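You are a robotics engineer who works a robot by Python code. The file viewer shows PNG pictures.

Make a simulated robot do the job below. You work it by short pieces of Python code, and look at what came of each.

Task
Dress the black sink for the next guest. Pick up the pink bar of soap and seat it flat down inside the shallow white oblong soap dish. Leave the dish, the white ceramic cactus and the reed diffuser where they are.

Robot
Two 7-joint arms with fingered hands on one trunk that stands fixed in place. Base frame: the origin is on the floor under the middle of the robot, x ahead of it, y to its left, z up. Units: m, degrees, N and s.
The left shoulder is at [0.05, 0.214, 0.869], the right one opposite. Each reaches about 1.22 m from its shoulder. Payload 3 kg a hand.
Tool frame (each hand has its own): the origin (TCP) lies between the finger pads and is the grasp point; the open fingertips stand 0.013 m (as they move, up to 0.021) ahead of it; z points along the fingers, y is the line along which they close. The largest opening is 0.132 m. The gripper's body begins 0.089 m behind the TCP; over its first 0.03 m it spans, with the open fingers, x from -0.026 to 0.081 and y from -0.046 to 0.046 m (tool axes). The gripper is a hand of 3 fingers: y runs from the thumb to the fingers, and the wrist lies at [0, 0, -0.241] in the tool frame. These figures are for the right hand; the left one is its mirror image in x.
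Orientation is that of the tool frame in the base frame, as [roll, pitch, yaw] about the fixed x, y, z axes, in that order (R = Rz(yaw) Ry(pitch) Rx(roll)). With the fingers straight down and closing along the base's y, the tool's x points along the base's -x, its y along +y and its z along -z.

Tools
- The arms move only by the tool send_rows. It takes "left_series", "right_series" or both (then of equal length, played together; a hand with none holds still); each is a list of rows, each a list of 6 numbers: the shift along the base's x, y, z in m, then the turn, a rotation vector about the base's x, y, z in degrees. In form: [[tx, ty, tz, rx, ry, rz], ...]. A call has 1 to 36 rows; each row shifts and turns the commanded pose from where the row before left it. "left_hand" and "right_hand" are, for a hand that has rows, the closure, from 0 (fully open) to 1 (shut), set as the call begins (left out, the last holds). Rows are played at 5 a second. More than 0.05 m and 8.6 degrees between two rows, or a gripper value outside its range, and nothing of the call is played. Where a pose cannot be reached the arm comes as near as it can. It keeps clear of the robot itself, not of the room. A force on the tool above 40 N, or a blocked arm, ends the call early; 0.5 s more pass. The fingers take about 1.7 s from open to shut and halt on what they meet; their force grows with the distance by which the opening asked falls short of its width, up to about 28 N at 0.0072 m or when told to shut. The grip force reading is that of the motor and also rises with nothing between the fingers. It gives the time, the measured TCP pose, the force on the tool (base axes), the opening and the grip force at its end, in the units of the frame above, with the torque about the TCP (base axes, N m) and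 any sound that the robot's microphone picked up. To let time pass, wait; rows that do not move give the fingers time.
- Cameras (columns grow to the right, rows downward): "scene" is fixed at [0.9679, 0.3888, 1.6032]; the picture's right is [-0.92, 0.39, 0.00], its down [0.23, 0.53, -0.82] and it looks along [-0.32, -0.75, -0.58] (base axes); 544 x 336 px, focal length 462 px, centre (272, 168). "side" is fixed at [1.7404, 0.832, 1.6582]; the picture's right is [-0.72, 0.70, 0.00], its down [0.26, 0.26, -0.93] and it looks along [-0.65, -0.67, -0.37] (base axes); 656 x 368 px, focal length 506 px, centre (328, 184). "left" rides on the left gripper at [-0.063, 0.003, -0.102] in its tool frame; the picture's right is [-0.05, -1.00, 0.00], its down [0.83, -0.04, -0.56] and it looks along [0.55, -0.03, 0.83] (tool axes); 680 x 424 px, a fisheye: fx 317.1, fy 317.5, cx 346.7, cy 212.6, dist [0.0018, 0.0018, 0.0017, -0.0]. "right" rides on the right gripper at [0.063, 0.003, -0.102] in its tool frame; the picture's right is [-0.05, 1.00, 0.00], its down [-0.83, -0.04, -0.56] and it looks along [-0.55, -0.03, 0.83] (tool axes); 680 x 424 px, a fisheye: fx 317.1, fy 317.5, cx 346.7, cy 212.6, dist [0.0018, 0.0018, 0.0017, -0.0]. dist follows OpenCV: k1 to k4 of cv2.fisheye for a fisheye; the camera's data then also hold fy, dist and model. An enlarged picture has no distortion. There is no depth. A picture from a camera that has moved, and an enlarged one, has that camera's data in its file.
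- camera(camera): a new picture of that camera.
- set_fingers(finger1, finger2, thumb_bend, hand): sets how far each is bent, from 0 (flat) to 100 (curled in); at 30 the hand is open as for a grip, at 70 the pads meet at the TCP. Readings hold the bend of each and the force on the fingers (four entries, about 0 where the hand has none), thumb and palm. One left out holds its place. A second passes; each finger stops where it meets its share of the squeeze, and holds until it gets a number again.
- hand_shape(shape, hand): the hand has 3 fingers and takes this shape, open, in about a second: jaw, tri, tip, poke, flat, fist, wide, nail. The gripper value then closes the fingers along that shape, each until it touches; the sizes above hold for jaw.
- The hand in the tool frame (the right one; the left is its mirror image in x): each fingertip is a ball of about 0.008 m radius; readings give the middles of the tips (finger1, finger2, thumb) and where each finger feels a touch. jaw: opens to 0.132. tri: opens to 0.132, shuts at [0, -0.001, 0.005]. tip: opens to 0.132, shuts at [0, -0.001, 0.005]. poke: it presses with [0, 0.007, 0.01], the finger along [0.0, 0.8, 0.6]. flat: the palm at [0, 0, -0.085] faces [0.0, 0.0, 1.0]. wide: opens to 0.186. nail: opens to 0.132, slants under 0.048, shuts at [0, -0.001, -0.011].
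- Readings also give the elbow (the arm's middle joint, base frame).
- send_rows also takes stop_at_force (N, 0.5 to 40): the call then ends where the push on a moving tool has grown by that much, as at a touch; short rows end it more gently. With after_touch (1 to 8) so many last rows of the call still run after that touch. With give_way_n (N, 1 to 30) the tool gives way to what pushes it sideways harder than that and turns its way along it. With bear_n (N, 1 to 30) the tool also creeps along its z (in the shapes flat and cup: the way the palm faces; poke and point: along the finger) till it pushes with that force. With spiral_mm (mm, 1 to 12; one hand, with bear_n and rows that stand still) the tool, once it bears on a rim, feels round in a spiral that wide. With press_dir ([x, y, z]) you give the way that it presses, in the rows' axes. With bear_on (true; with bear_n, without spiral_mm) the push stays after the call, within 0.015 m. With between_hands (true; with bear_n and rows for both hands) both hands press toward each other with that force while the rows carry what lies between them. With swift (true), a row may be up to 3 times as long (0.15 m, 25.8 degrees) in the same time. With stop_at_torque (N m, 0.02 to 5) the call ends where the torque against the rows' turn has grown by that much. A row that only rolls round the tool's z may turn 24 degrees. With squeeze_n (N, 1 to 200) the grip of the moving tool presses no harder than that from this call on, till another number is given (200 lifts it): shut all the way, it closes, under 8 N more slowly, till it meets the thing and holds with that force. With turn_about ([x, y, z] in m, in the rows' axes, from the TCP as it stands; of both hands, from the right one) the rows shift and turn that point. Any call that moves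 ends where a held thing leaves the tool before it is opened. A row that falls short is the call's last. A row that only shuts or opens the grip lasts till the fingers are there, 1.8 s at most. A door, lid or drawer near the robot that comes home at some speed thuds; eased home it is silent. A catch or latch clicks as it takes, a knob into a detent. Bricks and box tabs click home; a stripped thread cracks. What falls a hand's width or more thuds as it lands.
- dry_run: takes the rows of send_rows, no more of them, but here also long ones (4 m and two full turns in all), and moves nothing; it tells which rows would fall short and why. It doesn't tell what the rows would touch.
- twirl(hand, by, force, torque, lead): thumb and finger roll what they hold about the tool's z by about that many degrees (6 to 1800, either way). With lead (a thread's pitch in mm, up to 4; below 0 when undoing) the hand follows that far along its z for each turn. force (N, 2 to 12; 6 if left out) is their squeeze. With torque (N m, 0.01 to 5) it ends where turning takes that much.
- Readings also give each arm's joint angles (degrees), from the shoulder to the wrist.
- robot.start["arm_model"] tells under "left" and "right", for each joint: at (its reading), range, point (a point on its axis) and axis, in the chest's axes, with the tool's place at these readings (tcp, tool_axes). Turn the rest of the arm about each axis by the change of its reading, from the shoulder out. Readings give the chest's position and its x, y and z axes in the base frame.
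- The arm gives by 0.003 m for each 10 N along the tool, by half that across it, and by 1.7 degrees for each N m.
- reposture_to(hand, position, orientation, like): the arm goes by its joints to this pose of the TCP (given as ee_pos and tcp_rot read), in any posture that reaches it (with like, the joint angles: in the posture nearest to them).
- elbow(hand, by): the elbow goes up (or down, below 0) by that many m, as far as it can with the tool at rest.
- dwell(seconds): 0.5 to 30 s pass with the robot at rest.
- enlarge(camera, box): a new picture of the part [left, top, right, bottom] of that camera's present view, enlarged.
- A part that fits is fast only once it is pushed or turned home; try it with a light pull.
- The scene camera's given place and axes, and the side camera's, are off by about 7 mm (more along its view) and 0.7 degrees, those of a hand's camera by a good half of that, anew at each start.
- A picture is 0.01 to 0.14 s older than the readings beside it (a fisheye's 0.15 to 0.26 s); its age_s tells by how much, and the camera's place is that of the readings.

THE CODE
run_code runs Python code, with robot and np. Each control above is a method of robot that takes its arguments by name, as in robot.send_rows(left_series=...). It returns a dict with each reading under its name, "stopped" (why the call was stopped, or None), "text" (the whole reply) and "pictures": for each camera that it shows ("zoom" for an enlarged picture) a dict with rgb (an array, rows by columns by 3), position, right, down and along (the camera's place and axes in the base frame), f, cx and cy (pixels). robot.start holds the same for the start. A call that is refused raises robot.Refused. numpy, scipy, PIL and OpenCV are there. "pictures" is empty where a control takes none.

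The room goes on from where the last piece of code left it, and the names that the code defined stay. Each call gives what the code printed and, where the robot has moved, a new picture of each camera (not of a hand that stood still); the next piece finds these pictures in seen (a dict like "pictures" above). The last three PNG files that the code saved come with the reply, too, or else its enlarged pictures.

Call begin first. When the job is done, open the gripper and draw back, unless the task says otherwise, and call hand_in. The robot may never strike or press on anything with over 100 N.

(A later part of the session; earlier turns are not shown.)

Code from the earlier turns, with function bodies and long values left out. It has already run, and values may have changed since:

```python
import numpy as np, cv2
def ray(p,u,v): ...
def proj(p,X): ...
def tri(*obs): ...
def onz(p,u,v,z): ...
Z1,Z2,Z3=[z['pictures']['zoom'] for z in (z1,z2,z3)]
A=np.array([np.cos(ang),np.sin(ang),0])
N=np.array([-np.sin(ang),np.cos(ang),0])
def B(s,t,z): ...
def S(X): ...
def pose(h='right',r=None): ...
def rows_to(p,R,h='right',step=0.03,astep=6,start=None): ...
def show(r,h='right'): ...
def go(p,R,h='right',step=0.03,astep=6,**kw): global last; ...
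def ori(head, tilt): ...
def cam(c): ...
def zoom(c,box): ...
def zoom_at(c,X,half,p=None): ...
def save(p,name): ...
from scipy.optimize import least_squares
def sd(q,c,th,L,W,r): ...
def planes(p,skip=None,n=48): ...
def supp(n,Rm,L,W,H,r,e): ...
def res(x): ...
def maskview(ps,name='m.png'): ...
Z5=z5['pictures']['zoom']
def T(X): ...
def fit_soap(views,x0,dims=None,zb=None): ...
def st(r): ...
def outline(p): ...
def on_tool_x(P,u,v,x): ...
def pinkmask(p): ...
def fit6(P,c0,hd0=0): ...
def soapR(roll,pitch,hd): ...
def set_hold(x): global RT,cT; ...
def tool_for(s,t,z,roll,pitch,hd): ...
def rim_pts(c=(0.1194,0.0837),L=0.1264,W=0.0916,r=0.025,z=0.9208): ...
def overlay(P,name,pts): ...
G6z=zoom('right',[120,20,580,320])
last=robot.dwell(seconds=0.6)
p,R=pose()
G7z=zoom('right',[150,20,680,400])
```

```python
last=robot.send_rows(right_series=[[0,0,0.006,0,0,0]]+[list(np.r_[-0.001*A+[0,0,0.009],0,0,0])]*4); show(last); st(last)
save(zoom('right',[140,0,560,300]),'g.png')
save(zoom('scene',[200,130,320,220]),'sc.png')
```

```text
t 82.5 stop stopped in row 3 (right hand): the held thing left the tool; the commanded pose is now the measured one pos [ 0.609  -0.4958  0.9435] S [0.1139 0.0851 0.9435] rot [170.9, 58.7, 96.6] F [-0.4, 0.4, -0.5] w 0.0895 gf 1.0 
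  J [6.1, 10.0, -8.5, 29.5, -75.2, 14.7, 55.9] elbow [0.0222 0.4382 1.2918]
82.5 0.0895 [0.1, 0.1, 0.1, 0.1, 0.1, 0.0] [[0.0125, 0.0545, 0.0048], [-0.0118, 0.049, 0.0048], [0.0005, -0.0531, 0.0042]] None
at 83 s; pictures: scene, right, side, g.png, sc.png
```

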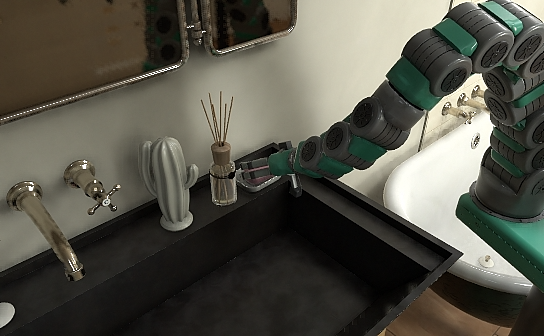

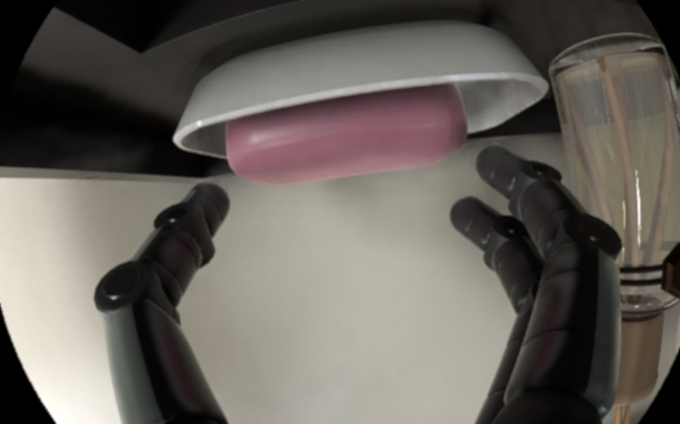

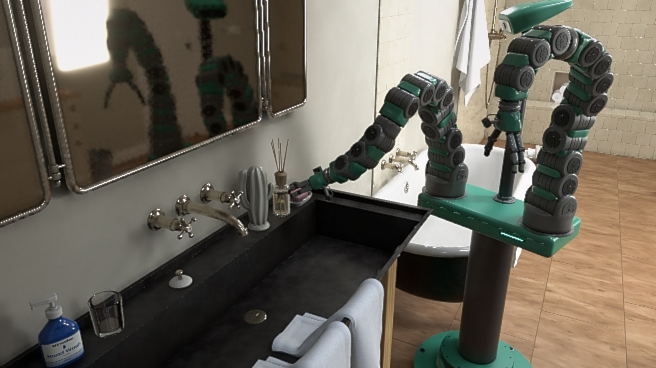

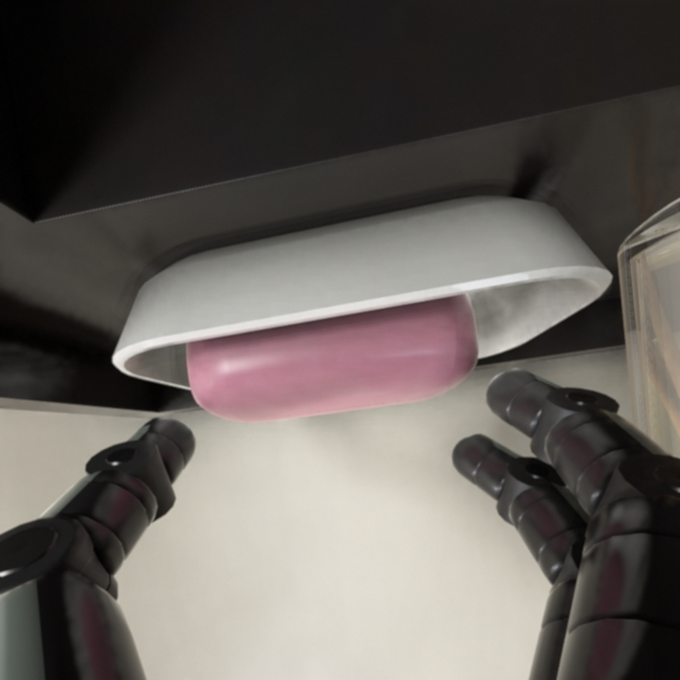

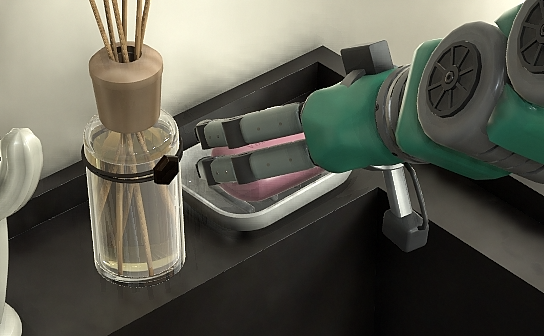

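```python
last=robot.send_rows(right_series=[list(np.r_[-0.001*A+[0,0,0.008],0,0,0])]*4); show(last); st(last)
if not last['stopped']:
    p,R=pose(); go(p+0.10*N+[0,0,0.02],R,step=0.015)
    if not last['stopped']:
        print(robot.dry_run(right_series=rows_to(B(0.10,0.20,1.04),ori(-78,88)))['text'])
        go(B(0.10,0.20,1.04),ori(-78,88),step=0.015,astep=4,right_hand=0.0,squeeze_n=200)
        last=robot.dwell(seconds=1.0); show(last); st(last)
        F1f=cam('right'); F1=zoom_at('right',B(0.122,0.085,0.92),95,F1f); save(F1,'g.png')
        save(zoom('side',[265,160,365,225]),'sd.png')
```

```text
t 83.8 stop None pos [ 0.6045 -0.4966  0.9758] S [0.1094 0.0857 0.9758] rot [170.9, 58.7, 96.6] F [0.1, 0.5, 0.3] w 0.0848 gf 0.1 
  J [5.6, 8.7, -6.9, 29.4, -74.4, 15.4, 50.7] elbow [0.0045 0.4423 1.3193]
83.8 0.0848 [0.1, 0.0, 0.0, 0.1, 0.0, 0.0] [[0.0122, 0.0515, 0.0053], [-0.0114, 0.0498, 0.0054], [-0.0004, -0.0519, 0.0042]] None
t 85.6 stop None pos [ 0.5729 -0.4019  0.9979] S [0.1094 0.1856 0.9979] rot [170.8, 58.8, 96.6] F [-0.1, -0.3, -0.4] w 0.0848 gf 0.2 
  J [-8.2, 6.9, -4.7, 30.6, -67.9, 18.6, 50.8] elbow [-0.0169  0.5056  1.3419]
every row is in reach
right fingertips at the last pose, as now bent (base frame): [[0.597, -0.355, 1.033], [0.609, -0.375, 1.033], [0.515, -0.417, 1.034]]
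t 89.0 stop None pos [ 0.5599 -0.3915  1.0368] S [0.1004 0.1996 1.0368] rot [-180.0, 1.7, 120.3] F [-0.7, -0.1, 0.3] w 0.1321 gf 0.1 
  J [-20.6, 3.3, 28.0, 16.5, -56.5, 31.0, -29.4] elbow [-0.1352  0.2846  1.3674]
t 90.0 stop None pos [ 0.56   -0.3915  1.037 ] S [0.1005 0.1995 1.037 ] rot [180.0, 1.8, 120.3] F [0.2, 0.4, -0.6] w 0.1321 gf 0.0 
  J [-20.6, 3.3, 28.0, 16.6, -56.6, 31.0, -29.2] elbow [-0.1371  0.2826  1.3688]
90.0 0.1321 [0.0, 0.0, 0.0, 0.0, 0.0, 0.1] [[0.0122, 0.0746, 0.0066], [-0.0117, 0.0741, 0.0044], [0.0003, -0.0752, 0.0035]] None
at 90 s; pictures: scene, right, side, g.png, sd.png
```

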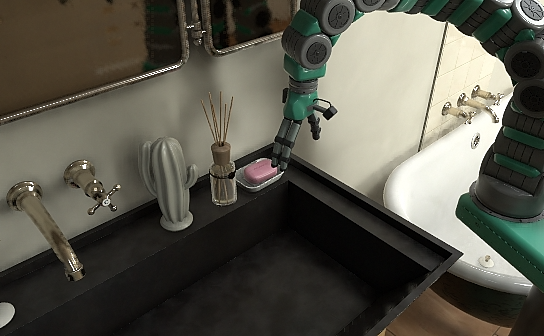

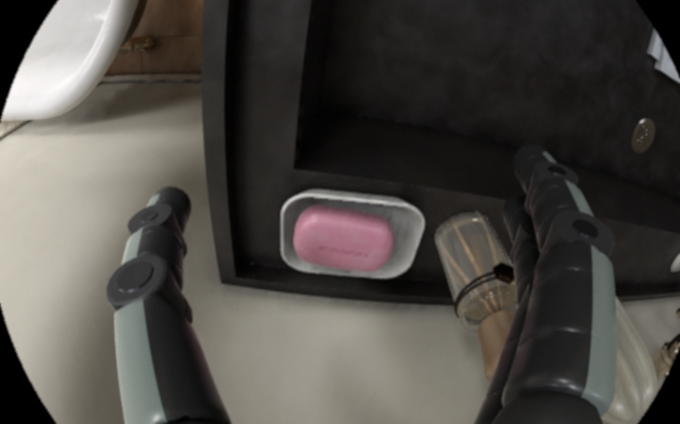

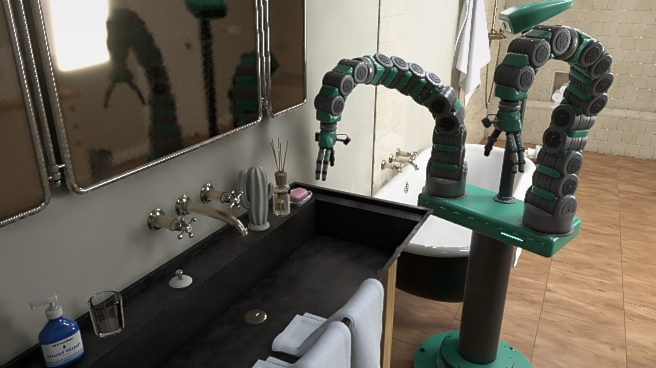

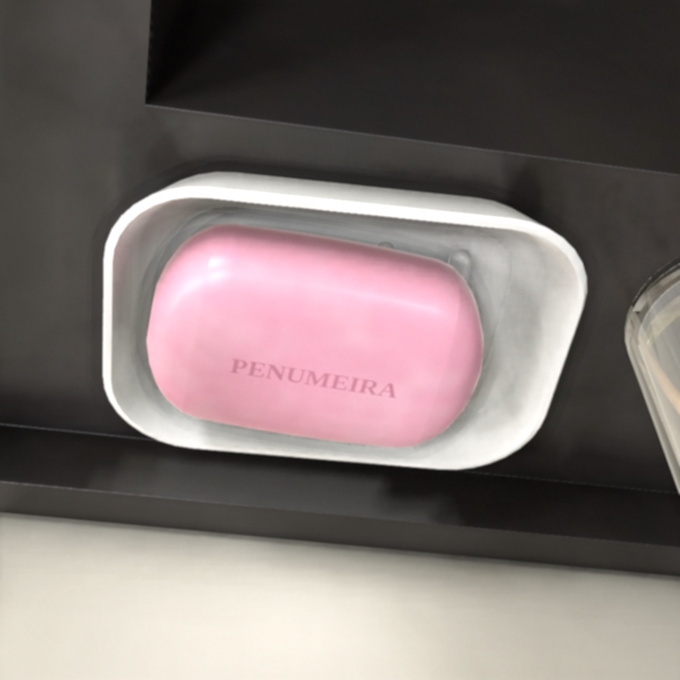

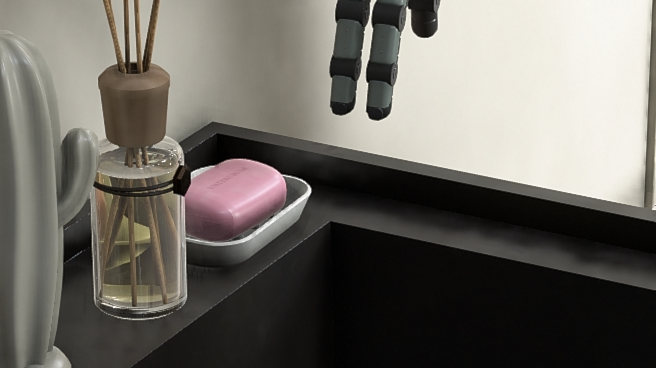

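```python
x=fit6(F1,[0.12,0.084,0.922],0)
rimF=[(102,380),(102,320),(105,250),(130,208),(180,185),(350,200),(520,221),(565,243),(587,290),(570,350),(545,420),(510,455),(455,470),(320,460),(180,448),(130,428)]
q=np.array([S(onz(F1,u,v,0.9208))[:2] for u,v in rimF])
f=least_squares(lambda y: sd(q,y[:2],y[2],0.1264,0.0916,0.025),[0.12,0.084,0]); print('dish',f.x[:2],np.degrees(f.x[2]),np.std(f.fun))
print('basin corner now',S(onz(F1,146,103,0.8977)))
print(robot.dry_run(right_series=rows_to(B(-0.04,0.28,1.2),ori(-55,90)))['text'])
go(B(0.06,0.23,1.12),ori(-70,90)); go(B(-0.04,0.28,1.2),ori(-55,90)); last=robot.dwell(seconds=2); show(last)
E2=zoom('scene',[200,130,320,220]); E5=zoom('scene',[0,130,180,300]); E3=zoom('side',[170,170,320,280])
save(np.vstack([np.hstack([Z2['rgb'],E2['rgb']]),np.hstack([Z5['rgb'],E5['rgb']])]),'cmp.png')
save(np.hstack([Z3['rgb'],E3['rgb']]),'cmp2.png')
save(zoom('scene',[228,145,300,201]),'g.png')
```

```text
[ 0.116   0.0823  0.9214 -0.8189 -0.3661 -2.6917] 0.00023335708220867634
[ 0.116   0.0823  0.9214 -0.819  -0.3661 -2.6916] 0.00023335707885408064
[ 0.116   0.0823  0.9214 -0.8189 -0.3661 -2.6917] 0.0002333570811740966
dish [0.1223 0.0812] 1.4878659704531207 0.00035442193202057004
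basin corner now [0.0645 0.1341 0.8977]
every row is in reach
right fingertips at the last pose, as now bent (base frame): [[0.436, -0.292, 1.195], [0.455, -0.306, 1.196], [0.357, -0.419, 1.197]]
t 91.2 stop None pos [ 0.5115 -0.3738  1.1218] S [0.0601 0.2317 1.1218] rot [180.0, 0.1, 128.7] F [0.0, -0.1, -0.1] w 0.1321 gf 0.0 
  J [-25.0, 0.2, 26.1, 15.5, -55.4, 35.4, -36.3] elbow [-0.1829  0.3045  1.41  ]
t 92.8 stop None pos [ 0.4006 -0.3608  1.2006] S [-0.0409  0.2792  1.2006] rot [-179.7, 0.1, 143.3] F [-0.4, -0.3, -0.7] w 0.1321 gf 0.2 
  J [-9.7, -2.5, 17.0, 18.6, -36.5, 36.8, -53.0] elbow [-0.2818  0.3575  1.476 ]
t 94.8 stop None pos [ 0.4009 -0.3609  1.2003] S [-0.0407  0.279   1.2003] rot [-179.7, 0.0, 143.3] F [-0.3, 0.3, -0.7] w 0.1321 gf 0.2 
  J [-9.7, -2.5, 17.0, 18.6, -36.5, 36.9, -53.0] elbow [-0.2766  0.3581  1.4751]
at 95 s; pictures: scene, right, side, cmp.png, cmp2.png, g.png
```

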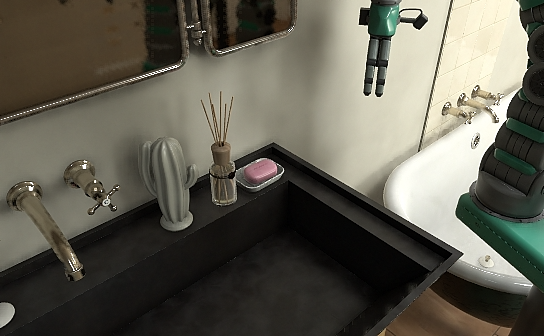

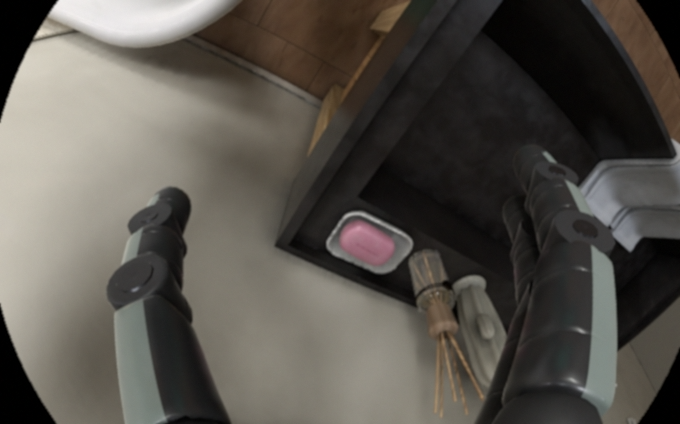

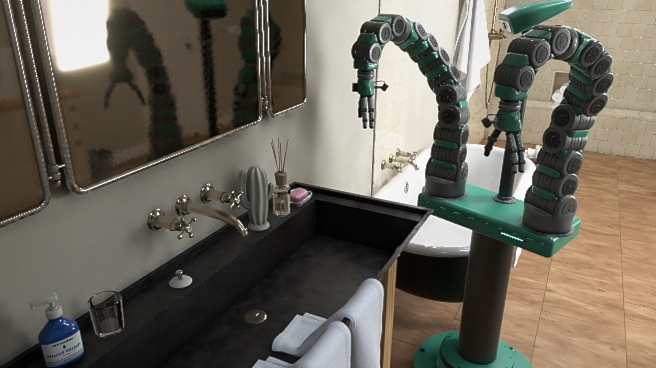

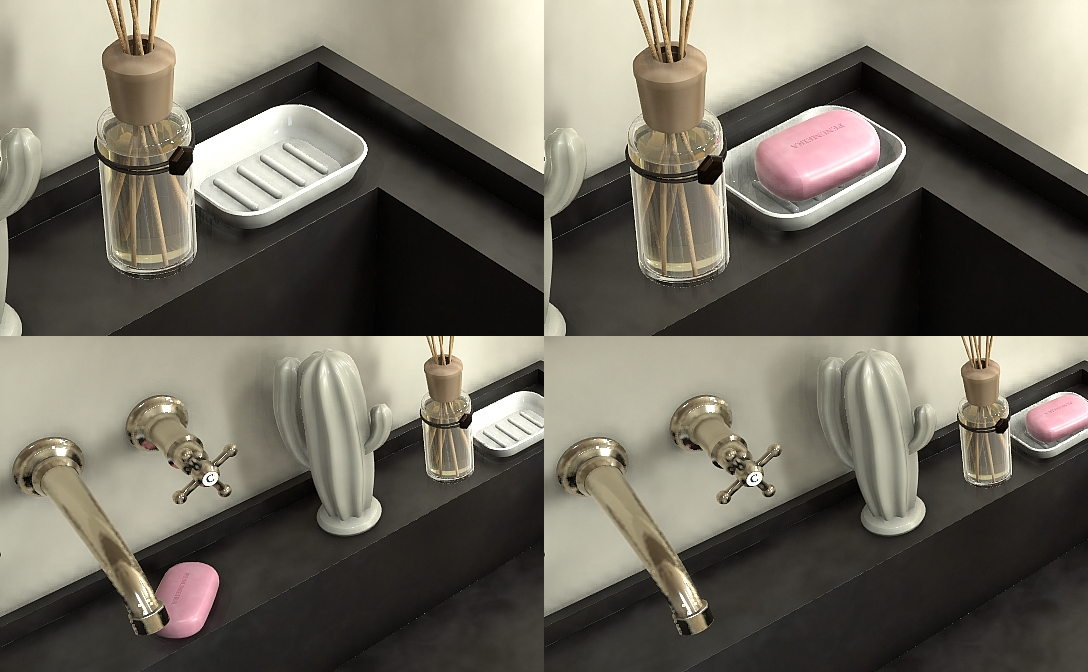

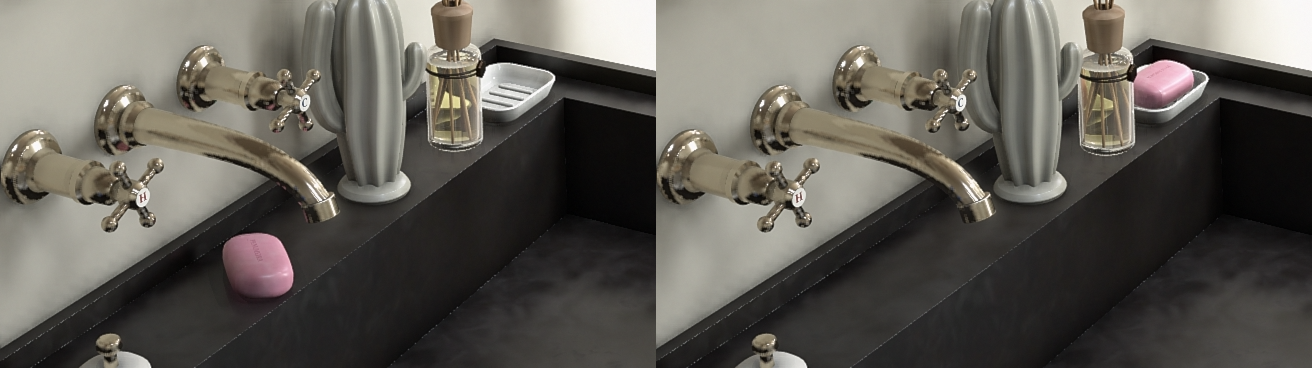

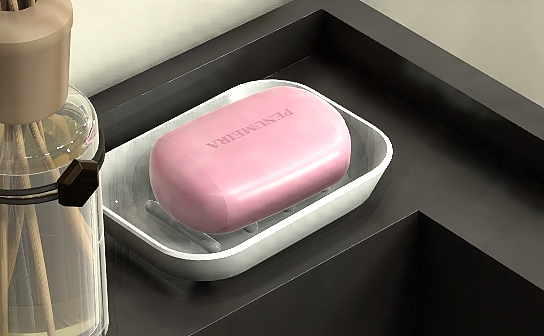

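Request:
hand_in()

```text
Handed in.
```

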